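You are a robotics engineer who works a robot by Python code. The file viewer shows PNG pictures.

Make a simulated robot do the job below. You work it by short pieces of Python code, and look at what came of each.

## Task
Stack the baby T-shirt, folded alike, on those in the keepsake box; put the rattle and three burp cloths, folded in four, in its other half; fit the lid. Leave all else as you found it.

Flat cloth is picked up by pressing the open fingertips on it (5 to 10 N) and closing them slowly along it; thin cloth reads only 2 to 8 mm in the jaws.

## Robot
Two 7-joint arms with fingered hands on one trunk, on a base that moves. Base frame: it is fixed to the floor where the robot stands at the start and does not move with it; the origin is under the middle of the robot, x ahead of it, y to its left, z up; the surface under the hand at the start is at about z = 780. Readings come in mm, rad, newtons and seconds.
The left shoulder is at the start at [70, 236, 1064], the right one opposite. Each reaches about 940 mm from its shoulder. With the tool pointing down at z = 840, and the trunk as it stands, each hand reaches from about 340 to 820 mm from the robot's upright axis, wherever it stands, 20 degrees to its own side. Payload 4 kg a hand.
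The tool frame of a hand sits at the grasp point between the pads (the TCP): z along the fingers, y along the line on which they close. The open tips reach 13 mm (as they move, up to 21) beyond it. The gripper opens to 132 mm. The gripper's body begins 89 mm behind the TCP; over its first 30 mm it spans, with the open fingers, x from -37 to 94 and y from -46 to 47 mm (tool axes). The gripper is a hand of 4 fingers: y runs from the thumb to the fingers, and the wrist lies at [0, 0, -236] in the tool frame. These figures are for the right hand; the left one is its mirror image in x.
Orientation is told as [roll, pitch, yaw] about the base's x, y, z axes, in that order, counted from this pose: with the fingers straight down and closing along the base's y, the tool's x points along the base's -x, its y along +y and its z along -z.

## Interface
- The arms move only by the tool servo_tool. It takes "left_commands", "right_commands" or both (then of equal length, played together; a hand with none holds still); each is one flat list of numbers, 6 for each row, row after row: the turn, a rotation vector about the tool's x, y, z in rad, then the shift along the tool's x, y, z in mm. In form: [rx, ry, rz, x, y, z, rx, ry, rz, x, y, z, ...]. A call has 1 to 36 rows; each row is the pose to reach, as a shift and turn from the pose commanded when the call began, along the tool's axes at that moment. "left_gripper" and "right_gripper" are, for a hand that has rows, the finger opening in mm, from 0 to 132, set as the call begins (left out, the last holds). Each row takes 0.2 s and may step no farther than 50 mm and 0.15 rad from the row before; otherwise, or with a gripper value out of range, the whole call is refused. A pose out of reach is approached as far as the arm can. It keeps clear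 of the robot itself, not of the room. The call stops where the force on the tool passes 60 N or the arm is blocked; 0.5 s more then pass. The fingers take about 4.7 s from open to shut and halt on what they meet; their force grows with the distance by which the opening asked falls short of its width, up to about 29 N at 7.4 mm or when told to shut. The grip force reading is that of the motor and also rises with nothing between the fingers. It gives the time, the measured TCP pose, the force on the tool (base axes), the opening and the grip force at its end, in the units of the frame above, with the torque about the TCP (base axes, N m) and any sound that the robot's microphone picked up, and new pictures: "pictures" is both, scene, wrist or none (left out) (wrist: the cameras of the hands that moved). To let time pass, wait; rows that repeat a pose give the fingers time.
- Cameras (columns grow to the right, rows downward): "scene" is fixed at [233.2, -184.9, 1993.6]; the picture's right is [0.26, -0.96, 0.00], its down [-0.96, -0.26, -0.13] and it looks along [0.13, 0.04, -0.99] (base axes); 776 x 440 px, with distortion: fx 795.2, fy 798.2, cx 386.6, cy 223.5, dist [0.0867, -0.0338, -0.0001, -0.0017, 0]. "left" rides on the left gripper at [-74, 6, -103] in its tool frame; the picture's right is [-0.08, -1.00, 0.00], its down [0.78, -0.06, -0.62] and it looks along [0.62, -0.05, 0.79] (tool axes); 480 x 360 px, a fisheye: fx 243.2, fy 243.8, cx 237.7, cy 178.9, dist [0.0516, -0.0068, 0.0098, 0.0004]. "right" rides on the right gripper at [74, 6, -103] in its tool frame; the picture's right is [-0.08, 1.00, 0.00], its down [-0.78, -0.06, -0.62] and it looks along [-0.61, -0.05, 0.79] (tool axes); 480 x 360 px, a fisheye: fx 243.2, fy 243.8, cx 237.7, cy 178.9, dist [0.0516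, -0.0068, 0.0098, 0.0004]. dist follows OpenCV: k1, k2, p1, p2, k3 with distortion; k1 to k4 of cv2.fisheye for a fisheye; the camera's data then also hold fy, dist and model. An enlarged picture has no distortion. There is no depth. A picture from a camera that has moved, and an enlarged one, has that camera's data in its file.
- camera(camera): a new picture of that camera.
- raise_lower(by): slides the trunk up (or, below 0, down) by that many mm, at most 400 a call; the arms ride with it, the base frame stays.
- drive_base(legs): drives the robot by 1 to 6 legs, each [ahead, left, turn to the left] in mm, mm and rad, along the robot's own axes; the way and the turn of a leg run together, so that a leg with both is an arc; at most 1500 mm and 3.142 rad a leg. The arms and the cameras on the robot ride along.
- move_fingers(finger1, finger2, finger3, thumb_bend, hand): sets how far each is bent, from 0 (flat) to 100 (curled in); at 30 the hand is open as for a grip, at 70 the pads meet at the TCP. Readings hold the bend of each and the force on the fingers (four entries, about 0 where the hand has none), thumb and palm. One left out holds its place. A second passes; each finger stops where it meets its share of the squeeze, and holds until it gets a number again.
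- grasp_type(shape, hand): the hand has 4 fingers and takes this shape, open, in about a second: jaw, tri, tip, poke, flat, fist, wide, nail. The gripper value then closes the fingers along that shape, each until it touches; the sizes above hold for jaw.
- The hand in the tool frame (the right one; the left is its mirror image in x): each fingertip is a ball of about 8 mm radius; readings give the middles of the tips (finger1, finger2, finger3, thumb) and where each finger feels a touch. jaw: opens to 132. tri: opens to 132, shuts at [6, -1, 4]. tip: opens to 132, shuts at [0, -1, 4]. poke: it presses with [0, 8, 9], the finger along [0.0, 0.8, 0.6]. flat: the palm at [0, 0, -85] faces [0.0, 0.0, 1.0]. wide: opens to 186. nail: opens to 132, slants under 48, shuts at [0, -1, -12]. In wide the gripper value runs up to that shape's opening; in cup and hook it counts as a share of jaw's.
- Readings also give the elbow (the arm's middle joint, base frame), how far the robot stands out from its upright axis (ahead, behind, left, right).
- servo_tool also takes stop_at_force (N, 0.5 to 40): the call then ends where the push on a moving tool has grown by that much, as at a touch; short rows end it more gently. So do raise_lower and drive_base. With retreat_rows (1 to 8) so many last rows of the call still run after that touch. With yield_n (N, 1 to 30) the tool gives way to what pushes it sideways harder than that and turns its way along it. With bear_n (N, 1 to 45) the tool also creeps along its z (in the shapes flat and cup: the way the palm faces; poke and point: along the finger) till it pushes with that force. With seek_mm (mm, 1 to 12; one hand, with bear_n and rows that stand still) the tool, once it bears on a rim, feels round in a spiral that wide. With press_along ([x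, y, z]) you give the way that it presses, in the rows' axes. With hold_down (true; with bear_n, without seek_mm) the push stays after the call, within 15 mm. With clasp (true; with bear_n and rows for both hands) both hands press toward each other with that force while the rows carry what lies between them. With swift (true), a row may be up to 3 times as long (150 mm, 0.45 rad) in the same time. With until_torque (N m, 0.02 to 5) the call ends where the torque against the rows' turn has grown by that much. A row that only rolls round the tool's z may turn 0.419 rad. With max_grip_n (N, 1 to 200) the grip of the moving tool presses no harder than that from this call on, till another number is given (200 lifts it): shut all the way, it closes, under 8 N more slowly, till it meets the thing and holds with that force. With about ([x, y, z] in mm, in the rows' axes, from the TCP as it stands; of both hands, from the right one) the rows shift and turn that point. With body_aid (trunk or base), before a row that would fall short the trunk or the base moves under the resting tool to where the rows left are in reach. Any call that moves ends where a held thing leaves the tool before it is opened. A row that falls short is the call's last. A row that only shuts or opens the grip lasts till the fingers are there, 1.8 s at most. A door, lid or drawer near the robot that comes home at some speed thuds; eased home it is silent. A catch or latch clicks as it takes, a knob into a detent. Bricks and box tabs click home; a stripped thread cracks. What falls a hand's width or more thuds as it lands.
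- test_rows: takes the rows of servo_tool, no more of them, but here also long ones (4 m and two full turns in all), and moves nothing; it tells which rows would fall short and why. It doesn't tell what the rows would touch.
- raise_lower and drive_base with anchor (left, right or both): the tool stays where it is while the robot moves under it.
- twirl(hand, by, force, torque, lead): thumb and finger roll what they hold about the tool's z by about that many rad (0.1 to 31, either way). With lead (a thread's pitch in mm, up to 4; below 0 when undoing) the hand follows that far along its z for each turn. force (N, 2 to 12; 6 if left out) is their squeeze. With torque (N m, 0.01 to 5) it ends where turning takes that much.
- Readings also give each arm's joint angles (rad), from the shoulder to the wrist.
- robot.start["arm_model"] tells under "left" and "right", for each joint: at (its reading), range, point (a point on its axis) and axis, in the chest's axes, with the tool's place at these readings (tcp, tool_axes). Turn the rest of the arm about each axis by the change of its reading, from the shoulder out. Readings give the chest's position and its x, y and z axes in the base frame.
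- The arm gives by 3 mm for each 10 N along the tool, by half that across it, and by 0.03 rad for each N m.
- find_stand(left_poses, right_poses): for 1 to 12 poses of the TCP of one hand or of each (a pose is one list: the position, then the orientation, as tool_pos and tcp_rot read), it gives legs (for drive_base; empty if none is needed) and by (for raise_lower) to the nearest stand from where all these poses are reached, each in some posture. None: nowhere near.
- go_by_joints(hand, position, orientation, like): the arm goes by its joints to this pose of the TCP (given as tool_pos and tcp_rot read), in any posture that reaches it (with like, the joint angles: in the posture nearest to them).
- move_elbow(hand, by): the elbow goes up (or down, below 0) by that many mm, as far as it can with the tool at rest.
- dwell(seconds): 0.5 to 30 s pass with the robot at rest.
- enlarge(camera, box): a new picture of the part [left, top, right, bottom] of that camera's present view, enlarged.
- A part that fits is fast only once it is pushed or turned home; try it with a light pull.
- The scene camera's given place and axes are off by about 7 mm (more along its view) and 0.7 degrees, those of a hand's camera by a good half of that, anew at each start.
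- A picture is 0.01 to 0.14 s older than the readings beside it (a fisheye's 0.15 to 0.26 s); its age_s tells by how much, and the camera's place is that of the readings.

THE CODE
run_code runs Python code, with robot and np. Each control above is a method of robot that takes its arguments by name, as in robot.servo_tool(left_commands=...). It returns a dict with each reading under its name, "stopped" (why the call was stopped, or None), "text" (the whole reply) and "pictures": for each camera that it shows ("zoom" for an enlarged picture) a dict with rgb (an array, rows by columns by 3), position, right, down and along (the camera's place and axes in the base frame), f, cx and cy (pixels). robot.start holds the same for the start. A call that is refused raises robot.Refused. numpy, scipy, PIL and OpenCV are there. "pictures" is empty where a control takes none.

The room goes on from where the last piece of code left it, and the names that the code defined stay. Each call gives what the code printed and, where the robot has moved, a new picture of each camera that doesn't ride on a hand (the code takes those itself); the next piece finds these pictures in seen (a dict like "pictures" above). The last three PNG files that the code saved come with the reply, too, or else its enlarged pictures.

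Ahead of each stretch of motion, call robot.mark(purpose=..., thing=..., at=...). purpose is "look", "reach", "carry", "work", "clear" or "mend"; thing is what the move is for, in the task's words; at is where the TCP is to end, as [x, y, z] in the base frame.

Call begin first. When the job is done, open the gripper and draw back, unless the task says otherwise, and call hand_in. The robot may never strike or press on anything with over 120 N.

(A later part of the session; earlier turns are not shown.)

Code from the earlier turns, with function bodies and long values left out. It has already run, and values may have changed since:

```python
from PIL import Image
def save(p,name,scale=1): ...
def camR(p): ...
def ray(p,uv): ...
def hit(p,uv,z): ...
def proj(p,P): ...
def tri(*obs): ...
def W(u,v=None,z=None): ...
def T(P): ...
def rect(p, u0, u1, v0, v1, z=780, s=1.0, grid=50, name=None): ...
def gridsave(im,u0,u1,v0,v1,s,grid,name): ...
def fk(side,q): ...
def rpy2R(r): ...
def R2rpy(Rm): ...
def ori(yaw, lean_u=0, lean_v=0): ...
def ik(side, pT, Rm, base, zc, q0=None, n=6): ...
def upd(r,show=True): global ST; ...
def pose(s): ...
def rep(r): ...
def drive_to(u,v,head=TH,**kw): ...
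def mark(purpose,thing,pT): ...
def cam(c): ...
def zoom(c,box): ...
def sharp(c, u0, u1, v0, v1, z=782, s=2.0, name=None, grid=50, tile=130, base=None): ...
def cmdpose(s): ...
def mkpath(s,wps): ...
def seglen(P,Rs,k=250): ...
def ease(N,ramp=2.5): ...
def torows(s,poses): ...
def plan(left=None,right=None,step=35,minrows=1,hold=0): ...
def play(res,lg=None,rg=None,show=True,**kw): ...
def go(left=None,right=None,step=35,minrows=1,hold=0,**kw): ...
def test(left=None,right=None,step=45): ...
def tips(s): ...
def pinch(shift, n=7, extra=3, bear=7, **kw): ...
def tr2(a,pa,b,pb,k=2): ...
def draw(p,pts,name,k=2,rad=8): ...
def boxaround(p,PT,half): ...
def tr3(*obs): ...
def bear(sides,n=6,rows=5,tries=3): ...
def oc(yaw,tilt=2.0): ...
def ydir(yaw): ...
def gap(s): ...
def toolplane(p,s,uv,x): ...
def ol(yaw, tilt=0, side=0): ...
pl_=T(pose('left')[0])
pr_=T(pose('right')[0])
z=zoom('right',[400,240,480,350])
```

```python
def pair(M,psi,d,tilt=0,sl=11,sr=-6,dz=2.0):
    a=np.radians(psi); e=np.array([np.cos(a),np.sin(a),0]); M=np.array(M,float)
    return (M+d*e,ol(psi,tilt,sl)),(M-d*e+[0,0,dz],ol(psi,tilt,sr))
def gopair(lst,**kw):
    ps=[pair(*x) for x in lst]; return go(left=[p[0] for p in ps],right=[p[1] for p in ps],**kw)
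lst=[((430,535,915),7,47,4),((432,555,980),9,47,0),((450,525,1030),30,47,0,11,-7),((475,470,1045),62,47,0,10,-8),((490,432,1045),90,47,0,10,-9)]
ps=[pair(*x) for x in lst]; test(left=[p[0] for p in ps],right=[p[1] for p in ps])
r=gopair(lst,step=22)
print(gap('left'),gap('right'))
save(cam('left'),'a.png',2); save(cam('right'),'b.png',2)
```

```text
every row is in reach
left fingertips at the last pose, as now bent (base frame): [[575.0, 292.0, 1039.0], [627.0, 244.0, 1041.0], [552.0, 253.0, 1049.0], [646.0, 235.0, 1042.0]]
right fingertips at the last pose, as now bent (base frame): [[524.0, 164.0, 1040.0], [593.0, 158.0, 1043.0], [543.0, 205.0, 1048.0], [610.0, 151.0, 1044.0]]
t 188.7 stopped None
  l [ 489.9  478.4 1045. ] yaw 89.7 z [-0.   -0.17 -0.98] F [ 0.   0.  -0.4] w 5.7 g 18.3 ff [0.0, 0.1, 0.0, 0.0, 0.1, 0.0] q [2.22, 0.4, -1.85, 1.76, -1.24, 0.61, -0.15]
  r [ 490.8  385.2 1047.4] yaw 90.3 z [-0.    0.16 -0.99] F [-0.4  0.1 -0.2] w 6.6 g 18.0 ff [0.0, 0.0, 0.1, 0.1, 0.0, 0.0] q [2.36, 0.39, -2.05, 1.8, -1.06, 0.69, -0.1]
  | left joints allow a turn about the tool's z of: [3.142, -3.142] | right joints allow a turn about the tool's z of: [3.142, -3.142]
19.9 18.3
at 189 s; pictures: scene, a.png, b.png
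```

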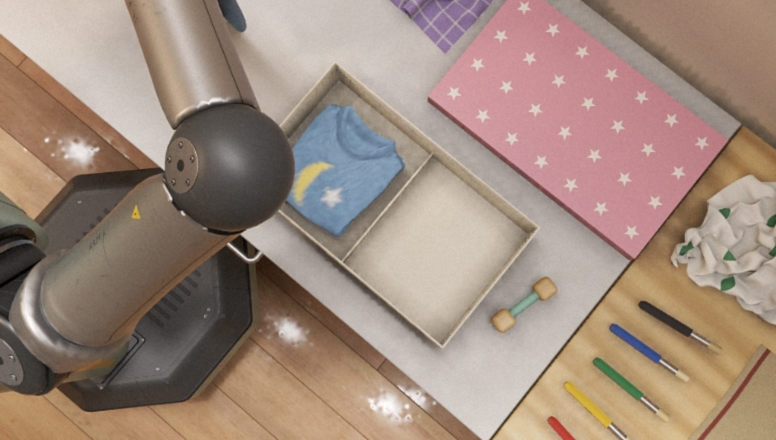

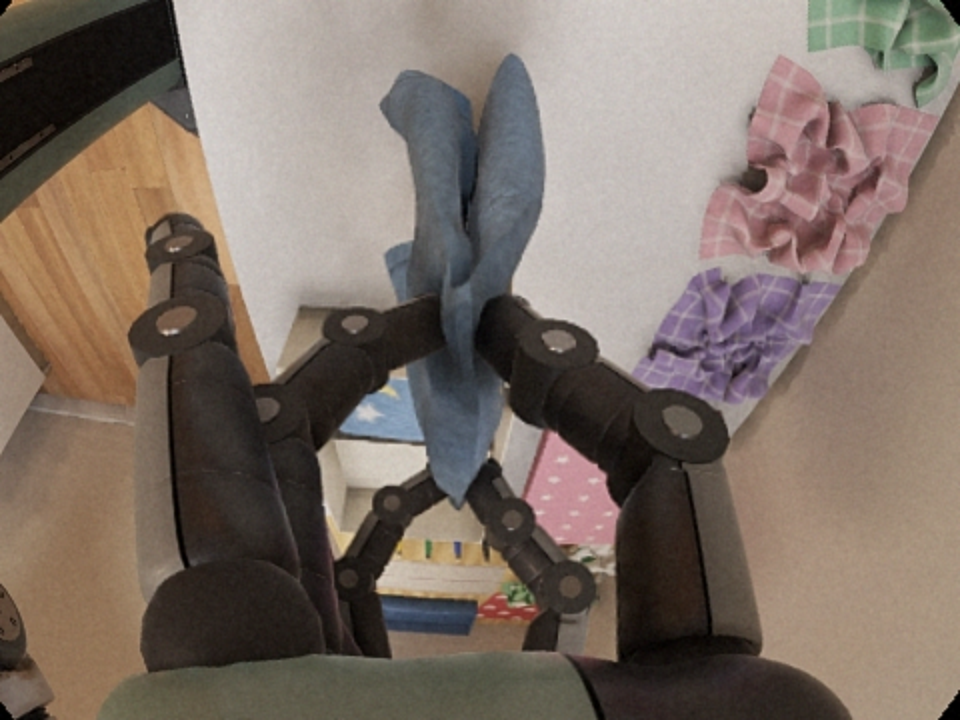

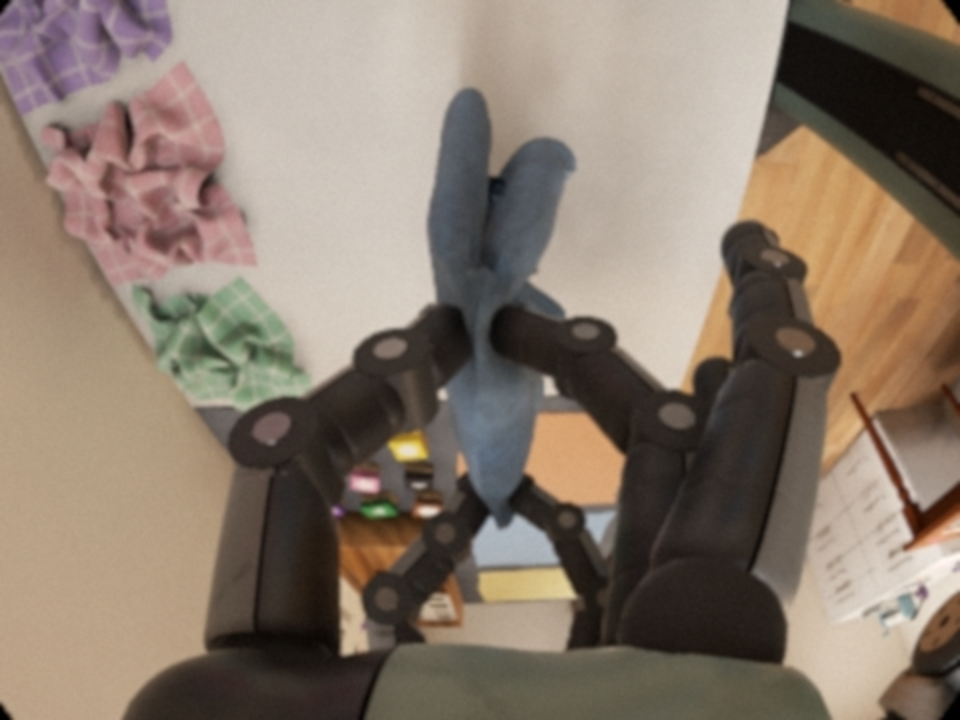

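```python
CL1=sharp('left',650,900,100,760,z=785,s=2.3,name='a.png',tile=80); CR1=sharp('right',650,900,100,760,z=785,s=2.3,name='b.png',tile=80)
pl=CL1['p']; pr=CR1['p']
print('hem end',tr2(pl,(385,105),pr,(560,312)),tr2(pl,(388,250),pr,(574,165)))
```

```text
hem end (array([445.3, 494.1, 918.7]), array([0.2, 0.2])) (array([440.8, 403.7, 907. ]), array([1.2, 1.2]))
at 189 s; pictures: a.png, b.png
```

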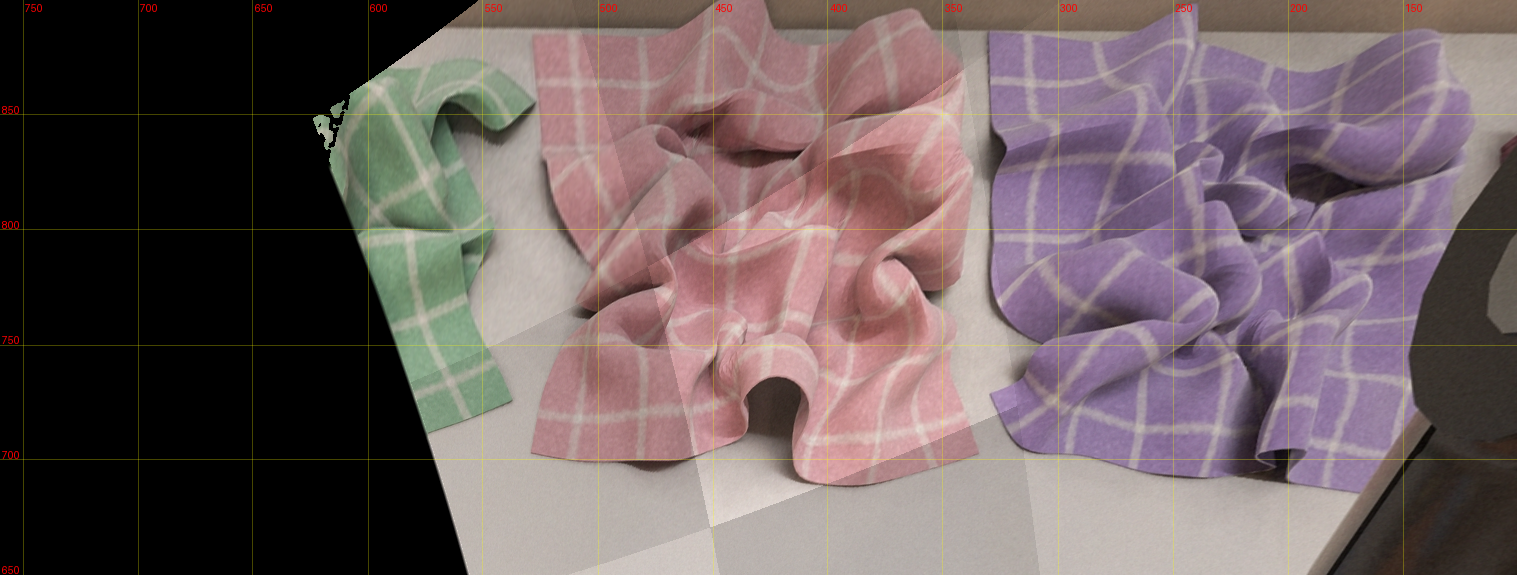

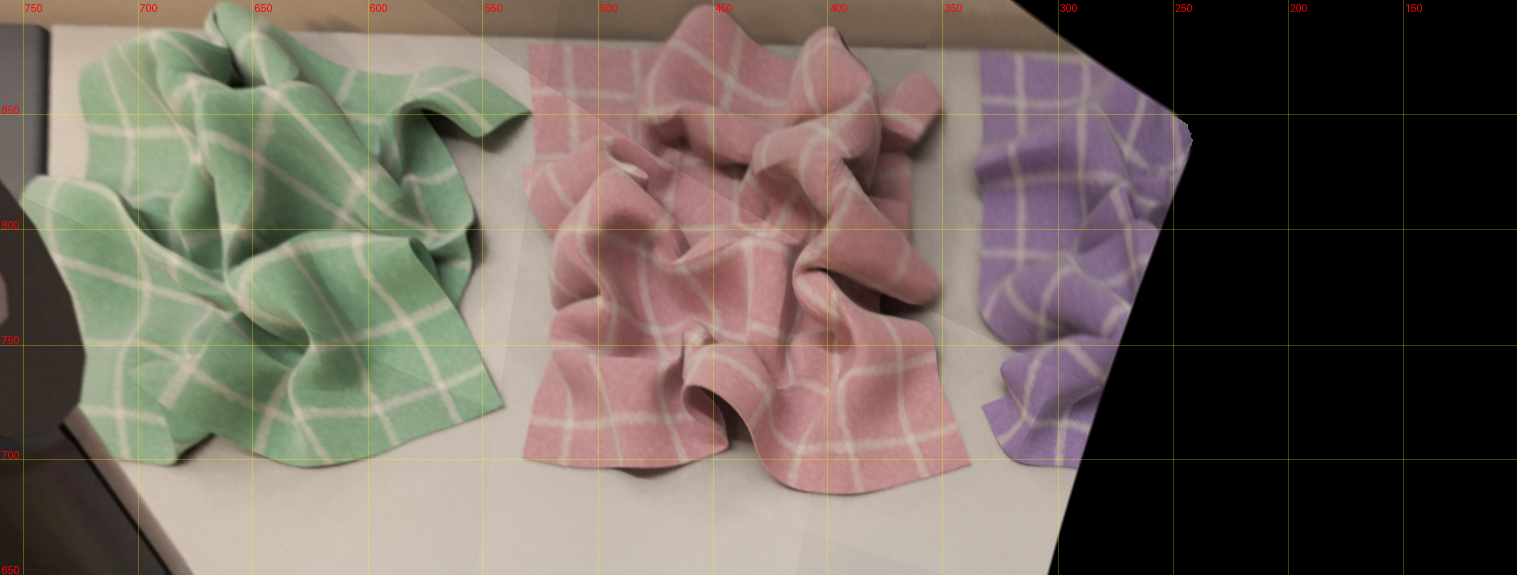

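```python
r=drive_to(-12,141)
print(gap('left'),gap('right'))
A=sharp('left',300,600,-180,280,z=822,s=2.6,name='a.png',grid=20); B=sharp('right',300,600,-180,280,z=822,s=2.6,name='b.png',grid=20); C=sharp('scene',300,600,-180,280,z=822,s=2.6,name='c.png',grid=20)
```

```text
t 191.7 stopped None
  l [ 491.1  179.8 1045.1] yaw 89.6 z [-0.01 -0.17 -0.99] F [-0.1  0.3 -0.5] w 5.5 g 17.6 ff [0.1, 0.1, 0.0, 0.1, 0.0, 0.0] q [2.22, 0.4, -1.85, 1.76, -1.24, 0.61, -0.15]
  r [ 491.7   86.5 1047. ] yaw 90.1 z [-0.    0.16 -0.99] F [-0.1  0.3 -0.4] w 6.6 g 17.7 ff [0.1, 0.0, 0.0, 0.0, 0.0, 0.0] q [2.36, 0.39, -2.05, 1.8, -1.06, 0.69, -0.1]
base [-11.08 141.42   0.  ] -23.835044277442247 chest z 1163.2
19.9 18.3
at 193 s; pictures: scene, a.png, b.png, c.png
```

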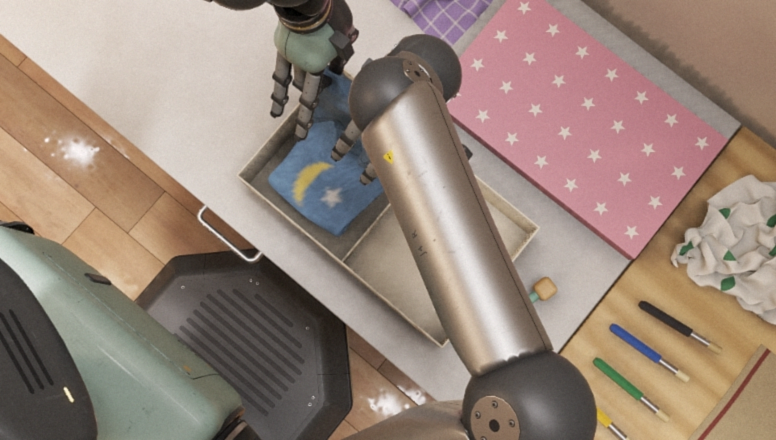

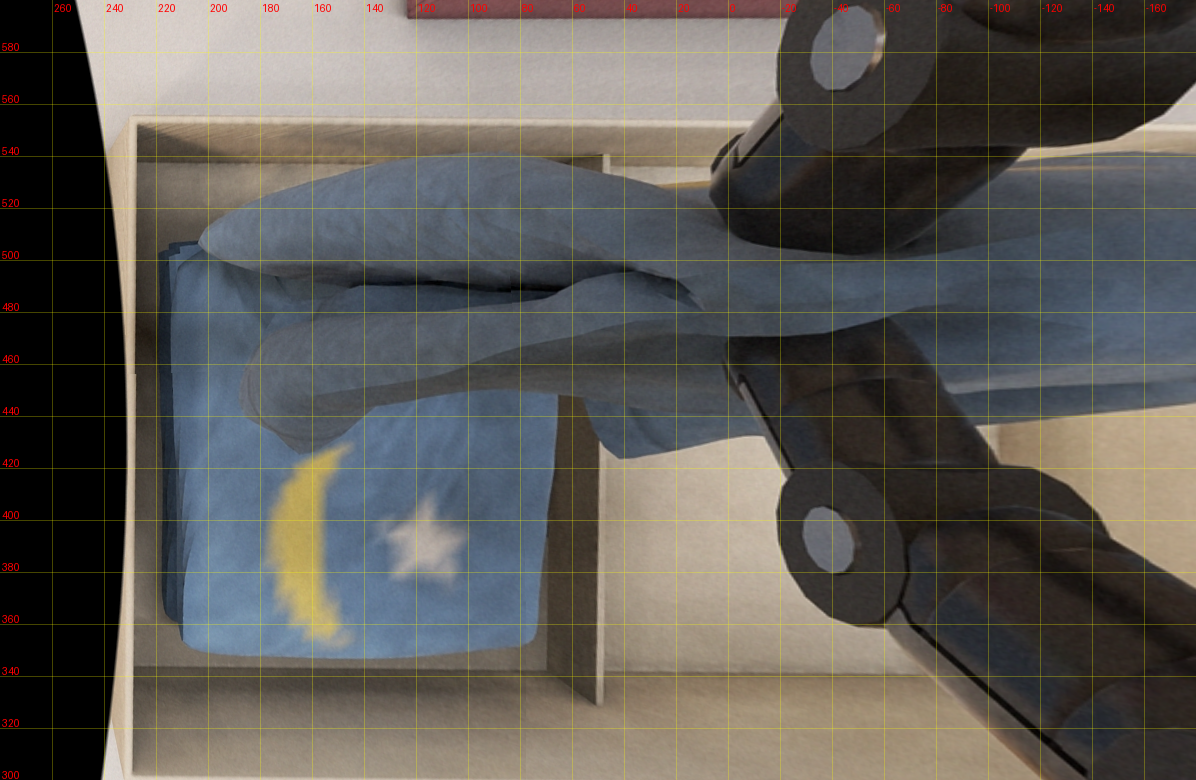

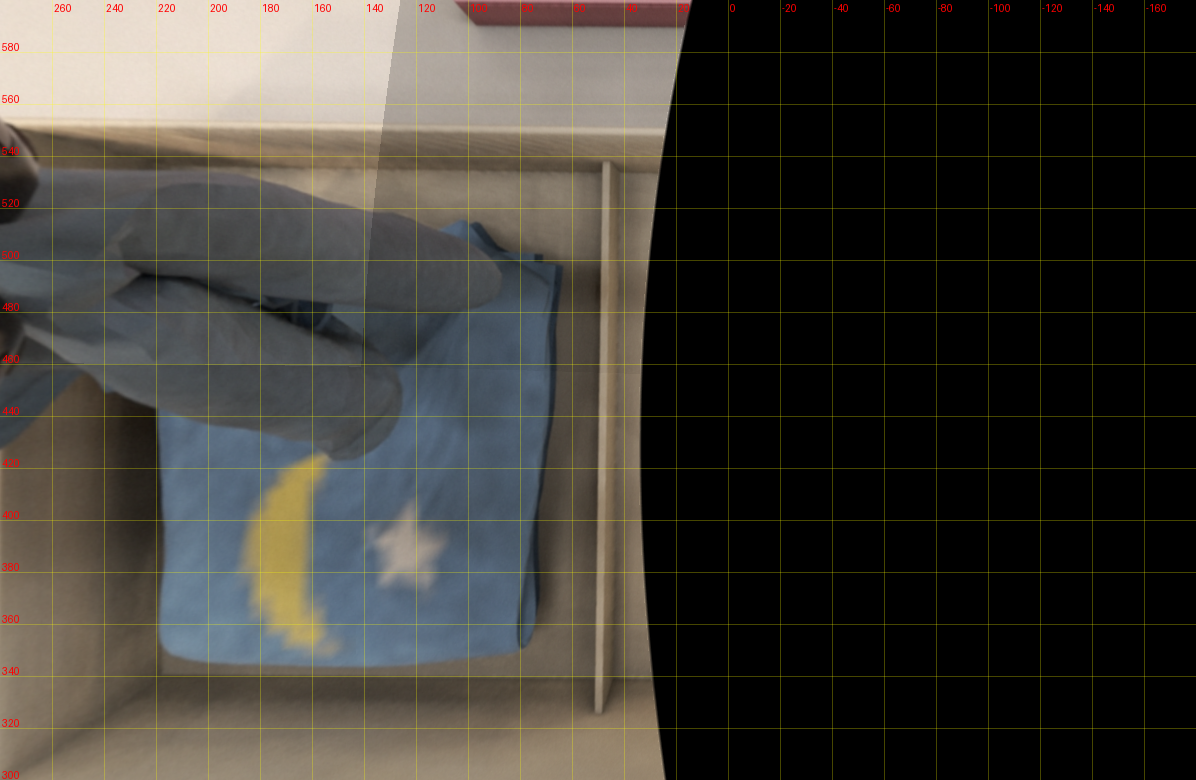

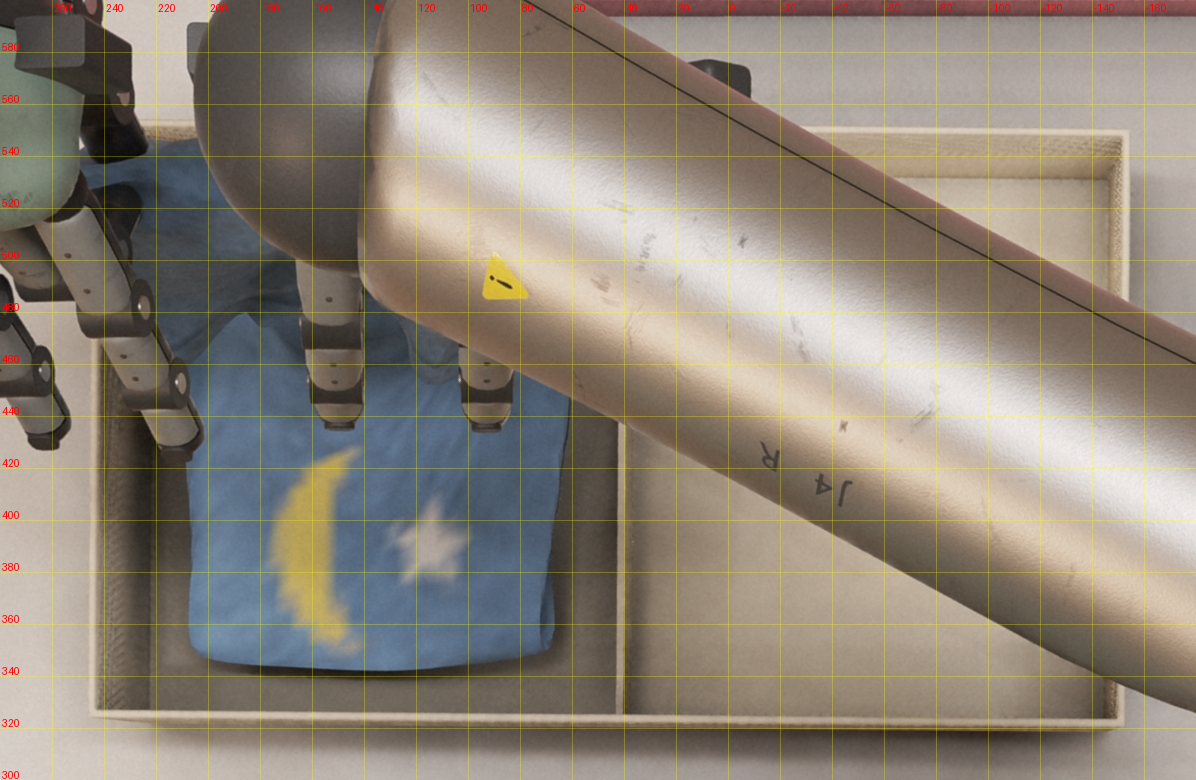

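```python
lst=[((560,138,1040),89,47,0,10,-9),((612,138,1005),88,47,0,10,-9),((600,138,974),87,47,0,10,-9),((555,138,962),87,47,0,10,-9),((500,138,935),87,47,0,10,-9),((445,139,898),87,47,0,10,-9),((405,139,874),87,47,0,10,-9)]
ps=[pair(*x) for x in lst]; test(left=[p[0] for p in ps],right=[p[1] for p in ps])
r=gopair(lst,step=18)
print(gap('left'),gap('right'))
save(cam('left'),'a.png',2); save(cam('right'),'b.png',2); C=sharp('scene',300,600,-20,280,z=850,s=3,name='c.png',grid=20,tile=80)
```

```text
every row is in reach
left fingertips at the last pose, as now bent (base frame): [[384.0, 62.0, 868.0], [434.0, 11.0, 870.0], [359.0, 24.0, 878.0], [452.0, 2.0, 871.0]]
right fingertips at the last pose, as now bent (base frame): [[326.0, -63.0, 869.0], [394.0, -72.0, 872.0], [347.0, -23.0, 877.0], [411.0, -81.0, 873.0]]
t 197.9 stopped None
  l [407.8 186.4 873.8] yaw 87.0 z [-0.01 -0.17 -0.98] F [-0.   0.3 -0.3] w 5.5 g 18.2 ff [0.0, 0.0, 0.1, 0.1, 0.0, 0.1] q [1.97, 0.46, -1.97, 2.14, -1.02, 0.18, 0.05]
  r [402.8  93.4 876.4] yaw 87.0 z [ 0.01  0.16 -0.99] F [1.5 0.2 0.5] w 6.4 g 17.5 ff [1.5, 0.1, 0.1, 0.0, 0.0, 0.0] q [2.08, 0.42, -2.08, 2.18, -0.92, 0.19, 0.21]
  | left joints allow a turn about the tool's z of: [3.142, -2.967] | right joints allow a turn about the tool's z of: [2.793, -3.316]
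19.9 18.3
at 201 s; pictures: scene, a.png, b.png, c.png
```

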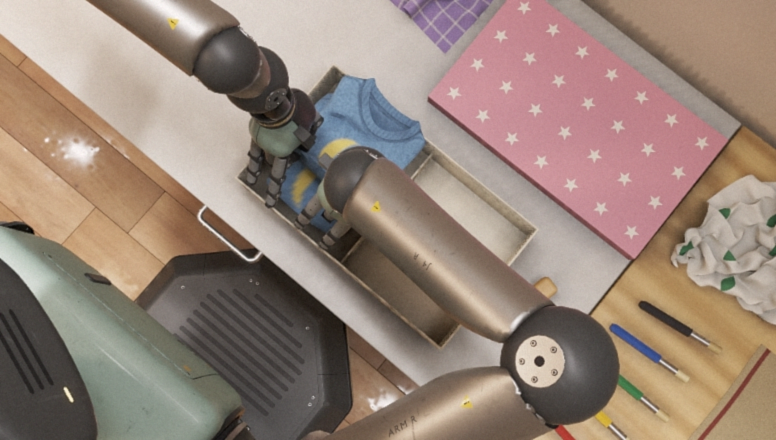

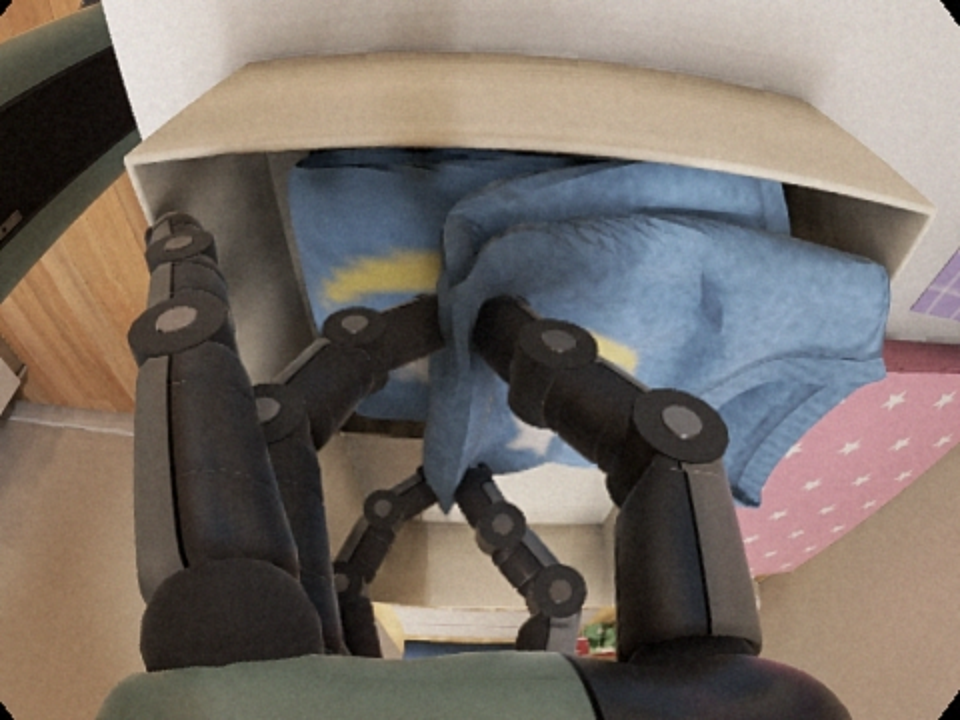

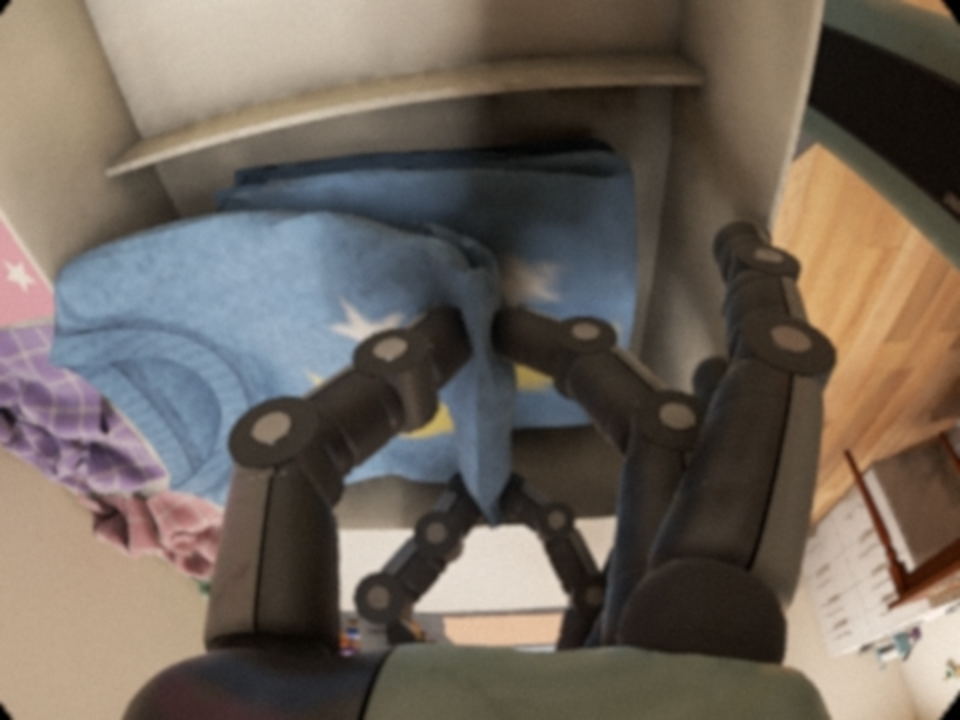

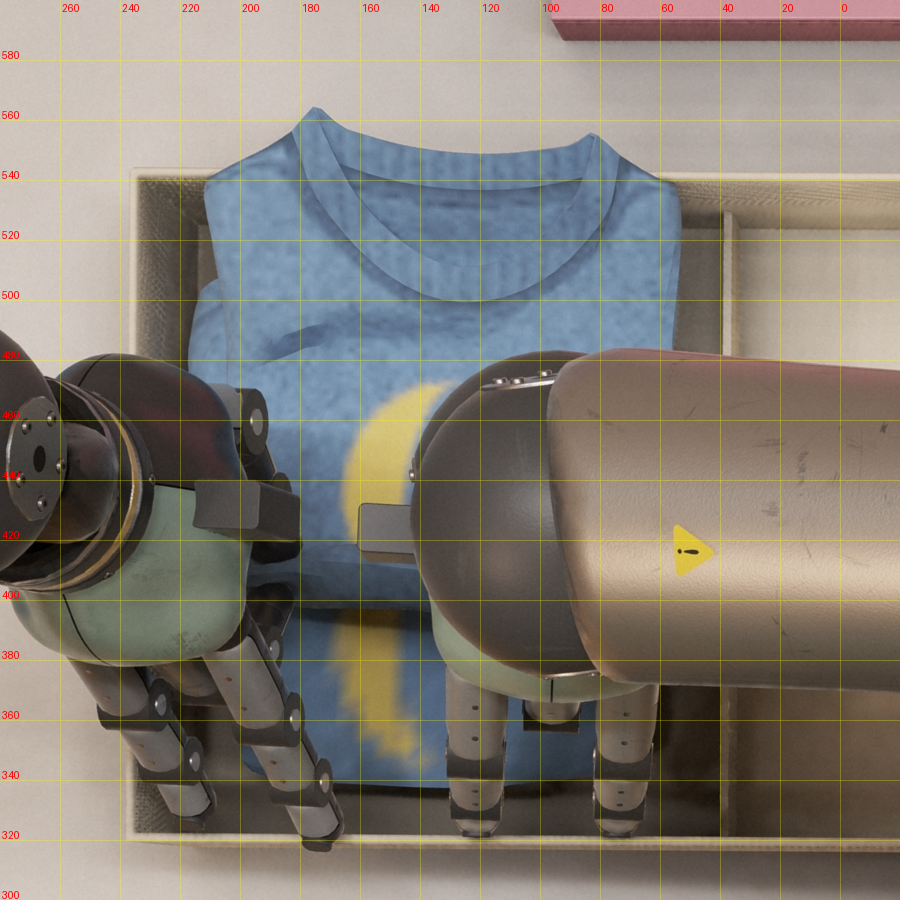

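```python
lst=[((404,141,888),87,47,4,10,-9),((375,144,886),87.5,47,7,10,-9),((366,145,872),88,47,7,10,-9)]
r=gopair(lst,step=10)
print(gap('left'),gap('right')); print(tips('left'),tips('right'))
save(cam('left'),'a.png',2); save(cam('right'),'b.png',2); C=sharp('scene',300,600,-20,280,z=848,s=3,name='c.png',grid=20,tile=80)
```

```text
t 205.3 stopped None
  l [367.  192.2 871.9] yaw 87.5 z [-0.13 -0.17 -0.98] F [ 0.1  0.2 -0.2] w 5.3 g 18.1 ff [0.0, 0.0, 0.0, 0.0, 0.0, 0.1] q [1.94, 0.49, -1.95, 2.19, -1.04, 0.26, 0.1]
  r [363.9  97.9 873.8] yaw 88.2 z [-0.12  0.16 -0.98] F [-0.2  0.5 -0.5] w 6.4 g 18.1 ff [0.1, 0.0, 0.1, 0.0, 0.0, 0.0] q [2.06, 0.42, -2.07, 2.2, -0.9, 0.28, 0.24]
  | left joints allow a turn about the tool's z of: [3.142, -2.967] | right joints allow a turn about the tool's z of: [2.793, -3.316]
21.9 18.3
[[285.43 218.33 876.42]
 [350.48 192.08 870.  ]
 [278.93 172.59 886.93]
 [372.32 191.99 868.05]] [[285.67  78.33 875.96]
 [350.41  99.37 870.74]
 [286.86 123.46 883.81]
 [368.68  98.75 869.4 ]]
at 205 s; pictures: scene, a.png, b.png, c.png
```

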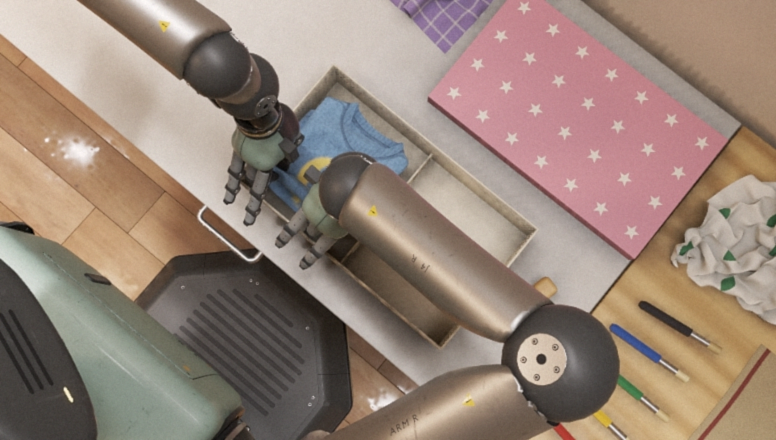

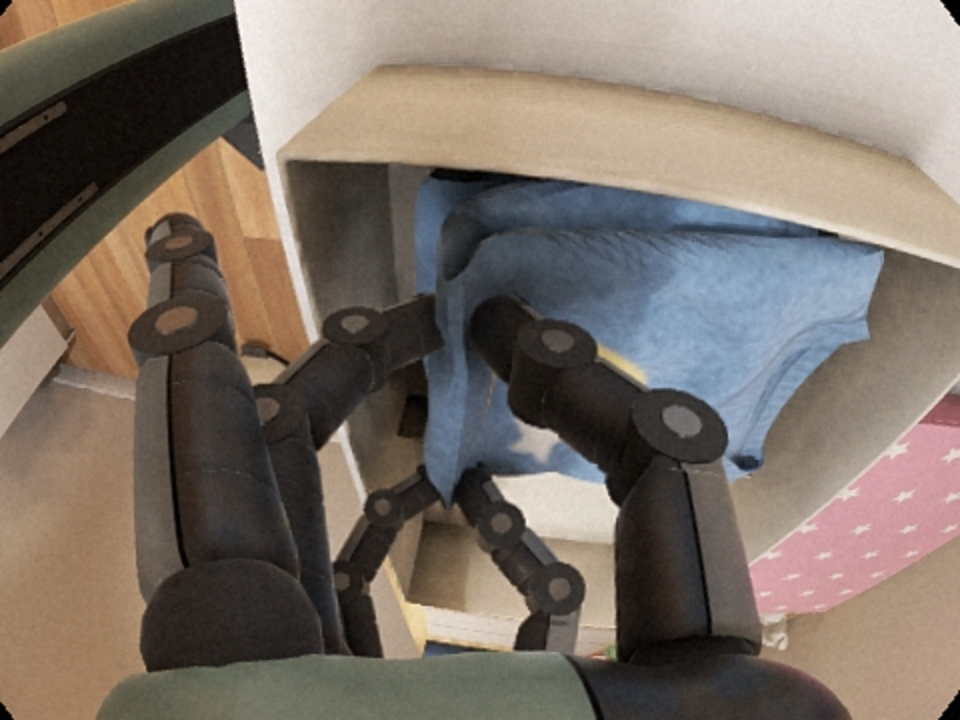

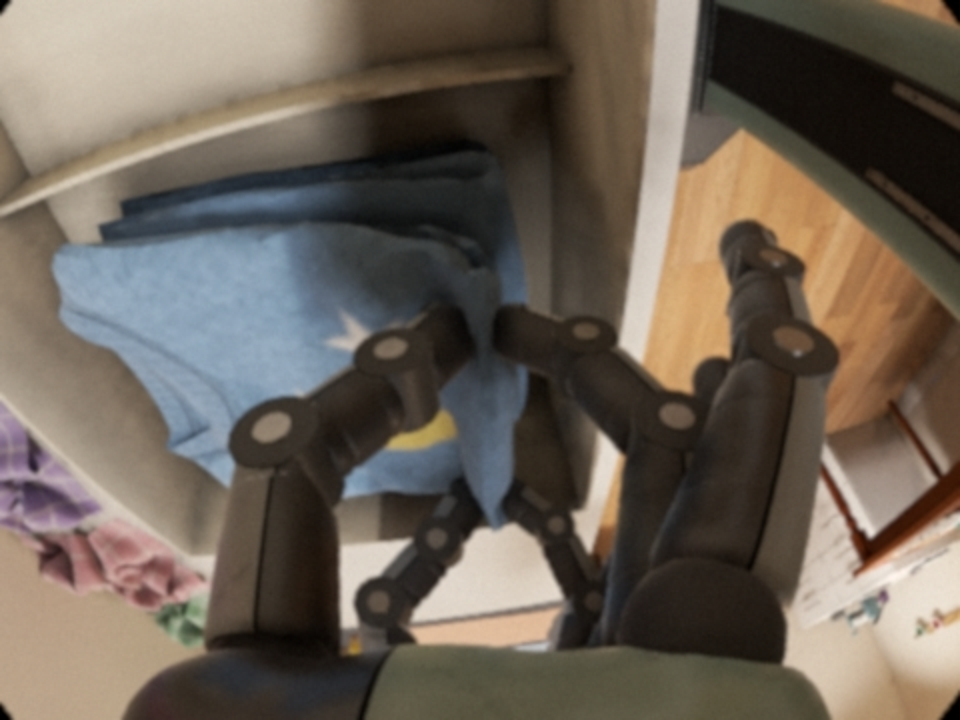

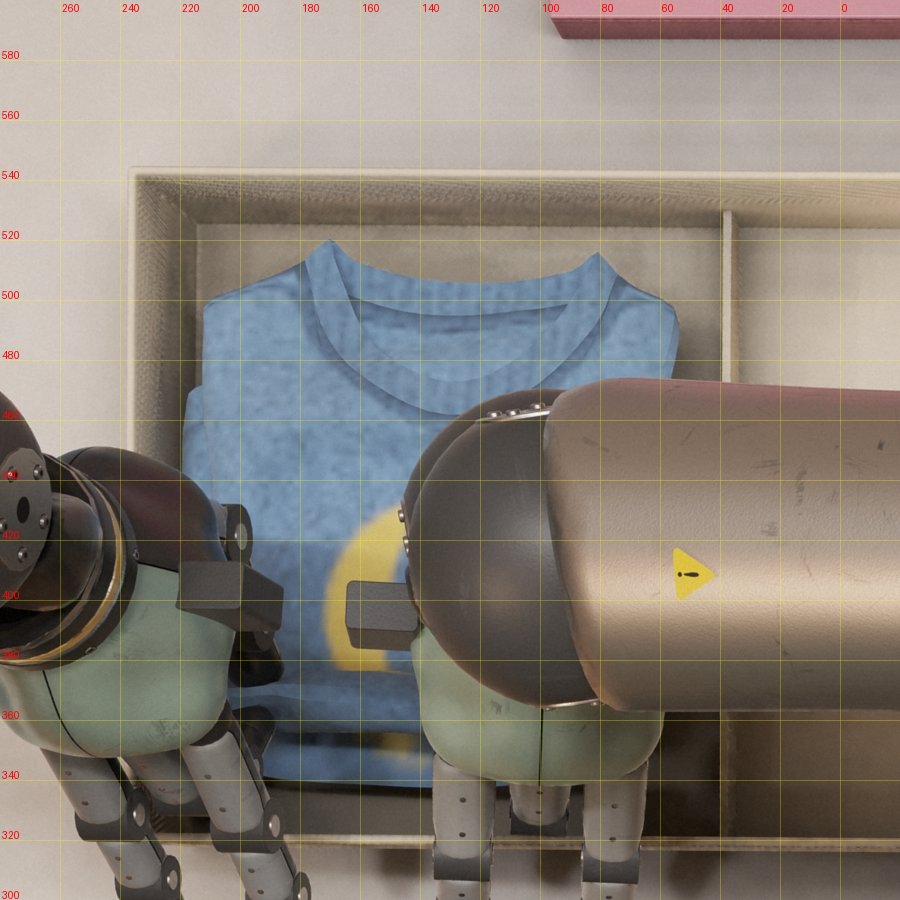

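```python
r=gopair([((364,146,855),88.5,47,7,10,-9)],step=8)
mark('clear','baby T-shirt',(385,210,940))
ps=pair((368,146,855),88.5,47,7,10,-9)
r=go(left=[ps[0]],right=[ps[1]],minrows=6,lg=17,rg=17)
print(gap('left'),gap('right'))
r=go(left=[(369,196,885),((380,250,960),ol(90,0,5))],right=[(367,96,887),((385,20,960),ol(90,0,-3))],step=25)
A=sharp('left',300,600,-20,280,z=848,s=3,name='a.png',grid=20); B=sharp('right',300,600,-20,280,z=848,s=3,name='b.png',grid=20); C=sharp('scene',300,600,-20,280,z=848,s=3,name='c.png',grid=20,tile=80)
```

```text
t 206.6 stopped None
  l [365.5 193.  855.3] yaw 87.9 z [-0.12 -0.17 -0.98] F [-0.2 -0.2  0.1] w 5.3 g 17.6 ff [0.1, 0.0, 0.1, 0.0, 0.0, 0.0] q [1.91, 0.49, -1.96, 2.19, -1.03, 0.21, 0.1]
  r [363.   99.2 856.5] yaw 89.1 z [-0.12  0.16 -0.98] F [-0.1  0.4  0.2] w 6.2 g 18.4 ff [0.0, 0.1, 0.0, 0.0, 0.1, 0.0] q [2.02, 0.4, -2.09, 2.19, -0.89, 0.25, 0.21]
  | left joints allow a turn about the tool's z of: [3.142, -2.967] | right joints allow a turn about the tool's z of: [2.793, -3.316]
t 208.6 stopped None
  l [369.1 193.1 855.2] yaw 87.9 z [-0.12 -0.17 -0.98] F [-0.3  0.3  0. ] w 17.6 g 0.0 ff [0.0, 0.0, 0.0, 0.0, 0.0, 0.1] q [1.91, 0.48, -1.96, 2.17, -1.03, 0.22, 0.09]
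  r [366.6  98.2 856.8] yaw 89.2 z [-0.11  0.16 -0.98] F [-0.6 -0.1  0. ] w 16.9 g 0.0 ff [0.1, 0.0, 0.0, 0.0, 0.0, 0.0] q [2.02, 0.41, -2.09, 2.18, -0.89, 0.24, 0.2]
  | left joints allow a turn about the tool's z of: [3.142, -2.967] | right joints allow a turn about the tool's z of: [2.793, -3.316]
34.5 34.5
t 210.6 stopped None
  l [380.5 250.1 959.5] yaw 89.7 z [-0.01 -0.09 -1.  ] F [ 0.2  0.1 -0.4] w 17.6 g 0.0 ff [0.1, 0.1, 0.0, 0.0, 0.0, 0.0] q [2.19, 0.61, -1.89, 2.29, -1.18, 0.4, 0.12]
  r [384.7  20.  960.3] yaw 90.2 z [ 0.    0.05 -1.  ] F [-0.3  0.4 -0.3] w 16.9 g 0.1 ff [0.1, 0.0, 0.0, 0.0, 0.1, 0.1] q [2.32, 0.58, -2.05, 2.29, -1.08, 0.43, 0.11]
  | left joints allow a turn about the tool's z of: [3.142, -2.793] | right joints allow a turn about the tool's z of: [2.793, -3.142]
at 211 s; pictures: scene, a.png, b.png, c.png
```

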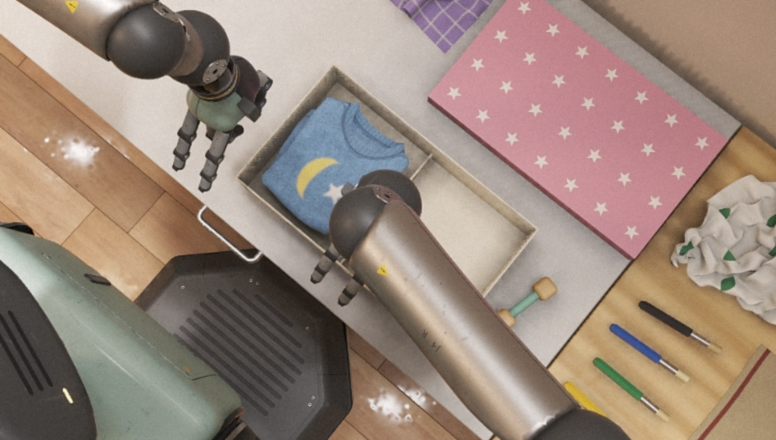

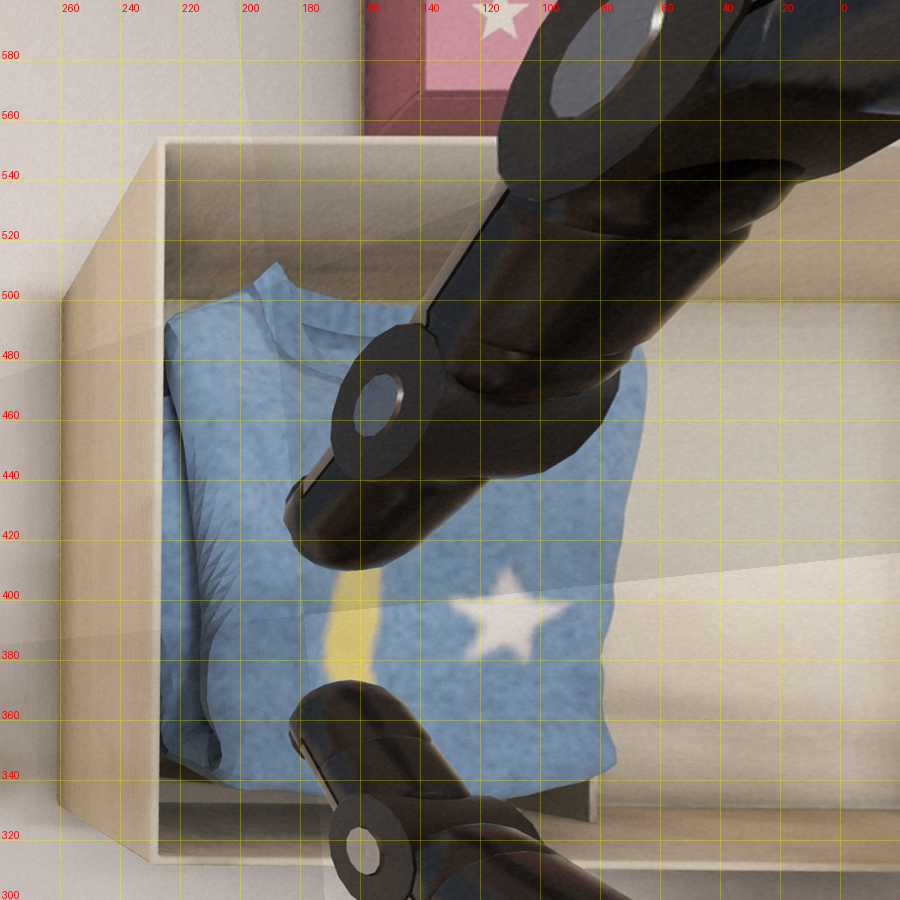

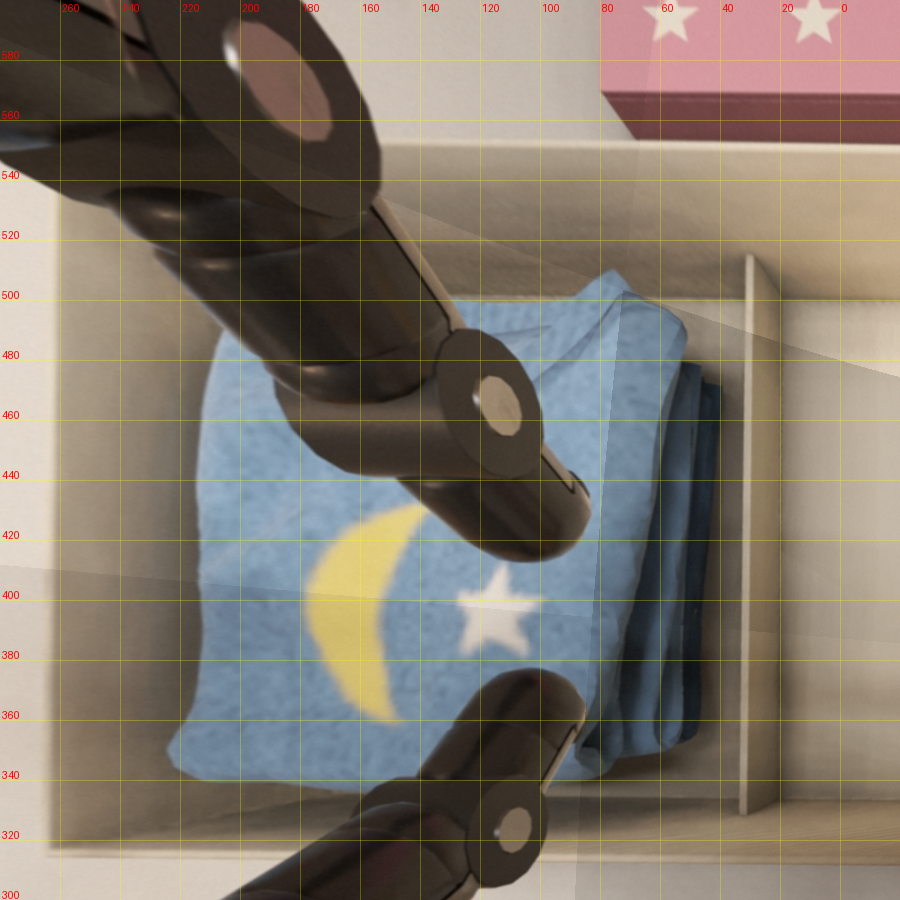

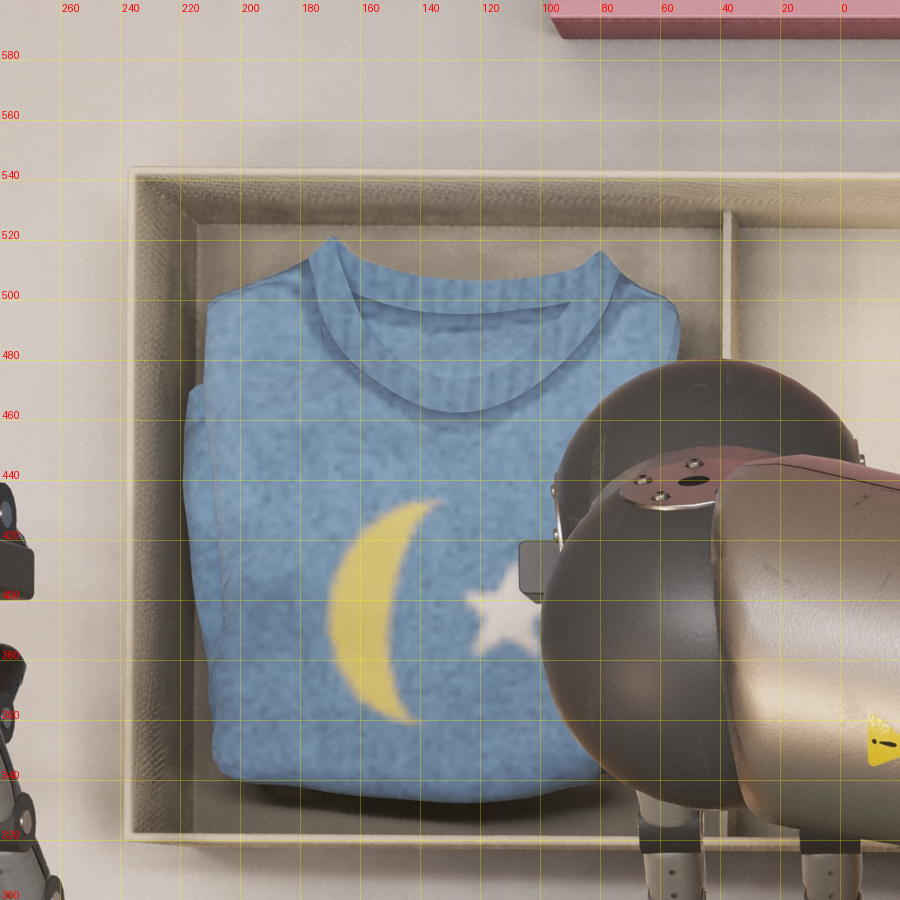

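```python
mark('reach','rattle',(447,-207,800))
upd(robot.grasp_type(shape='jaw',hand='right'),False)
r=go(right=[((425,-130,950),ori(82)),((447,-210,900),ori(77))],step=35)
B=sharp('right',300,560,-300,-100,z=797,s=4,name='b.png',grid=20,tile=90); C=sharp('scene',300,570,-300,280,z=850,s=2.4,name='c.png',grid=20,tile=80); save(B['p'],'a.png',2)
```

```text
t 214.4 stopped None
  l [380.9 248.8 959.9] yaw 89.7 z [-0.01 -0.09 -1.  ] F [-0.1  0.2 -0.5] w 17.6 g 0.0 ff [0.0, 0.0, 0.0, 0.1, 0.0, 0.0] q [2.19, 0.61, -1.89, 2.29, -1.18, 0.41, 0.12]
  r [ 447.  -210.1  900.8] yaw 76.9 z [-0. -0. -1.] F [-0.   0.1 -0.2] w 132.0 g 0.0 ff [0.0, 0.0, 0.0, 0.1, 0.0, 0.1] q [2.32, 1.01, -2.38, 2.04, -1.27, 0.27, -0.43]
  | right joints allow a turn about the tool's z of: [3.491, -2.618]
at 214 s; pictures: scene, b.png, c.png, a.png
```

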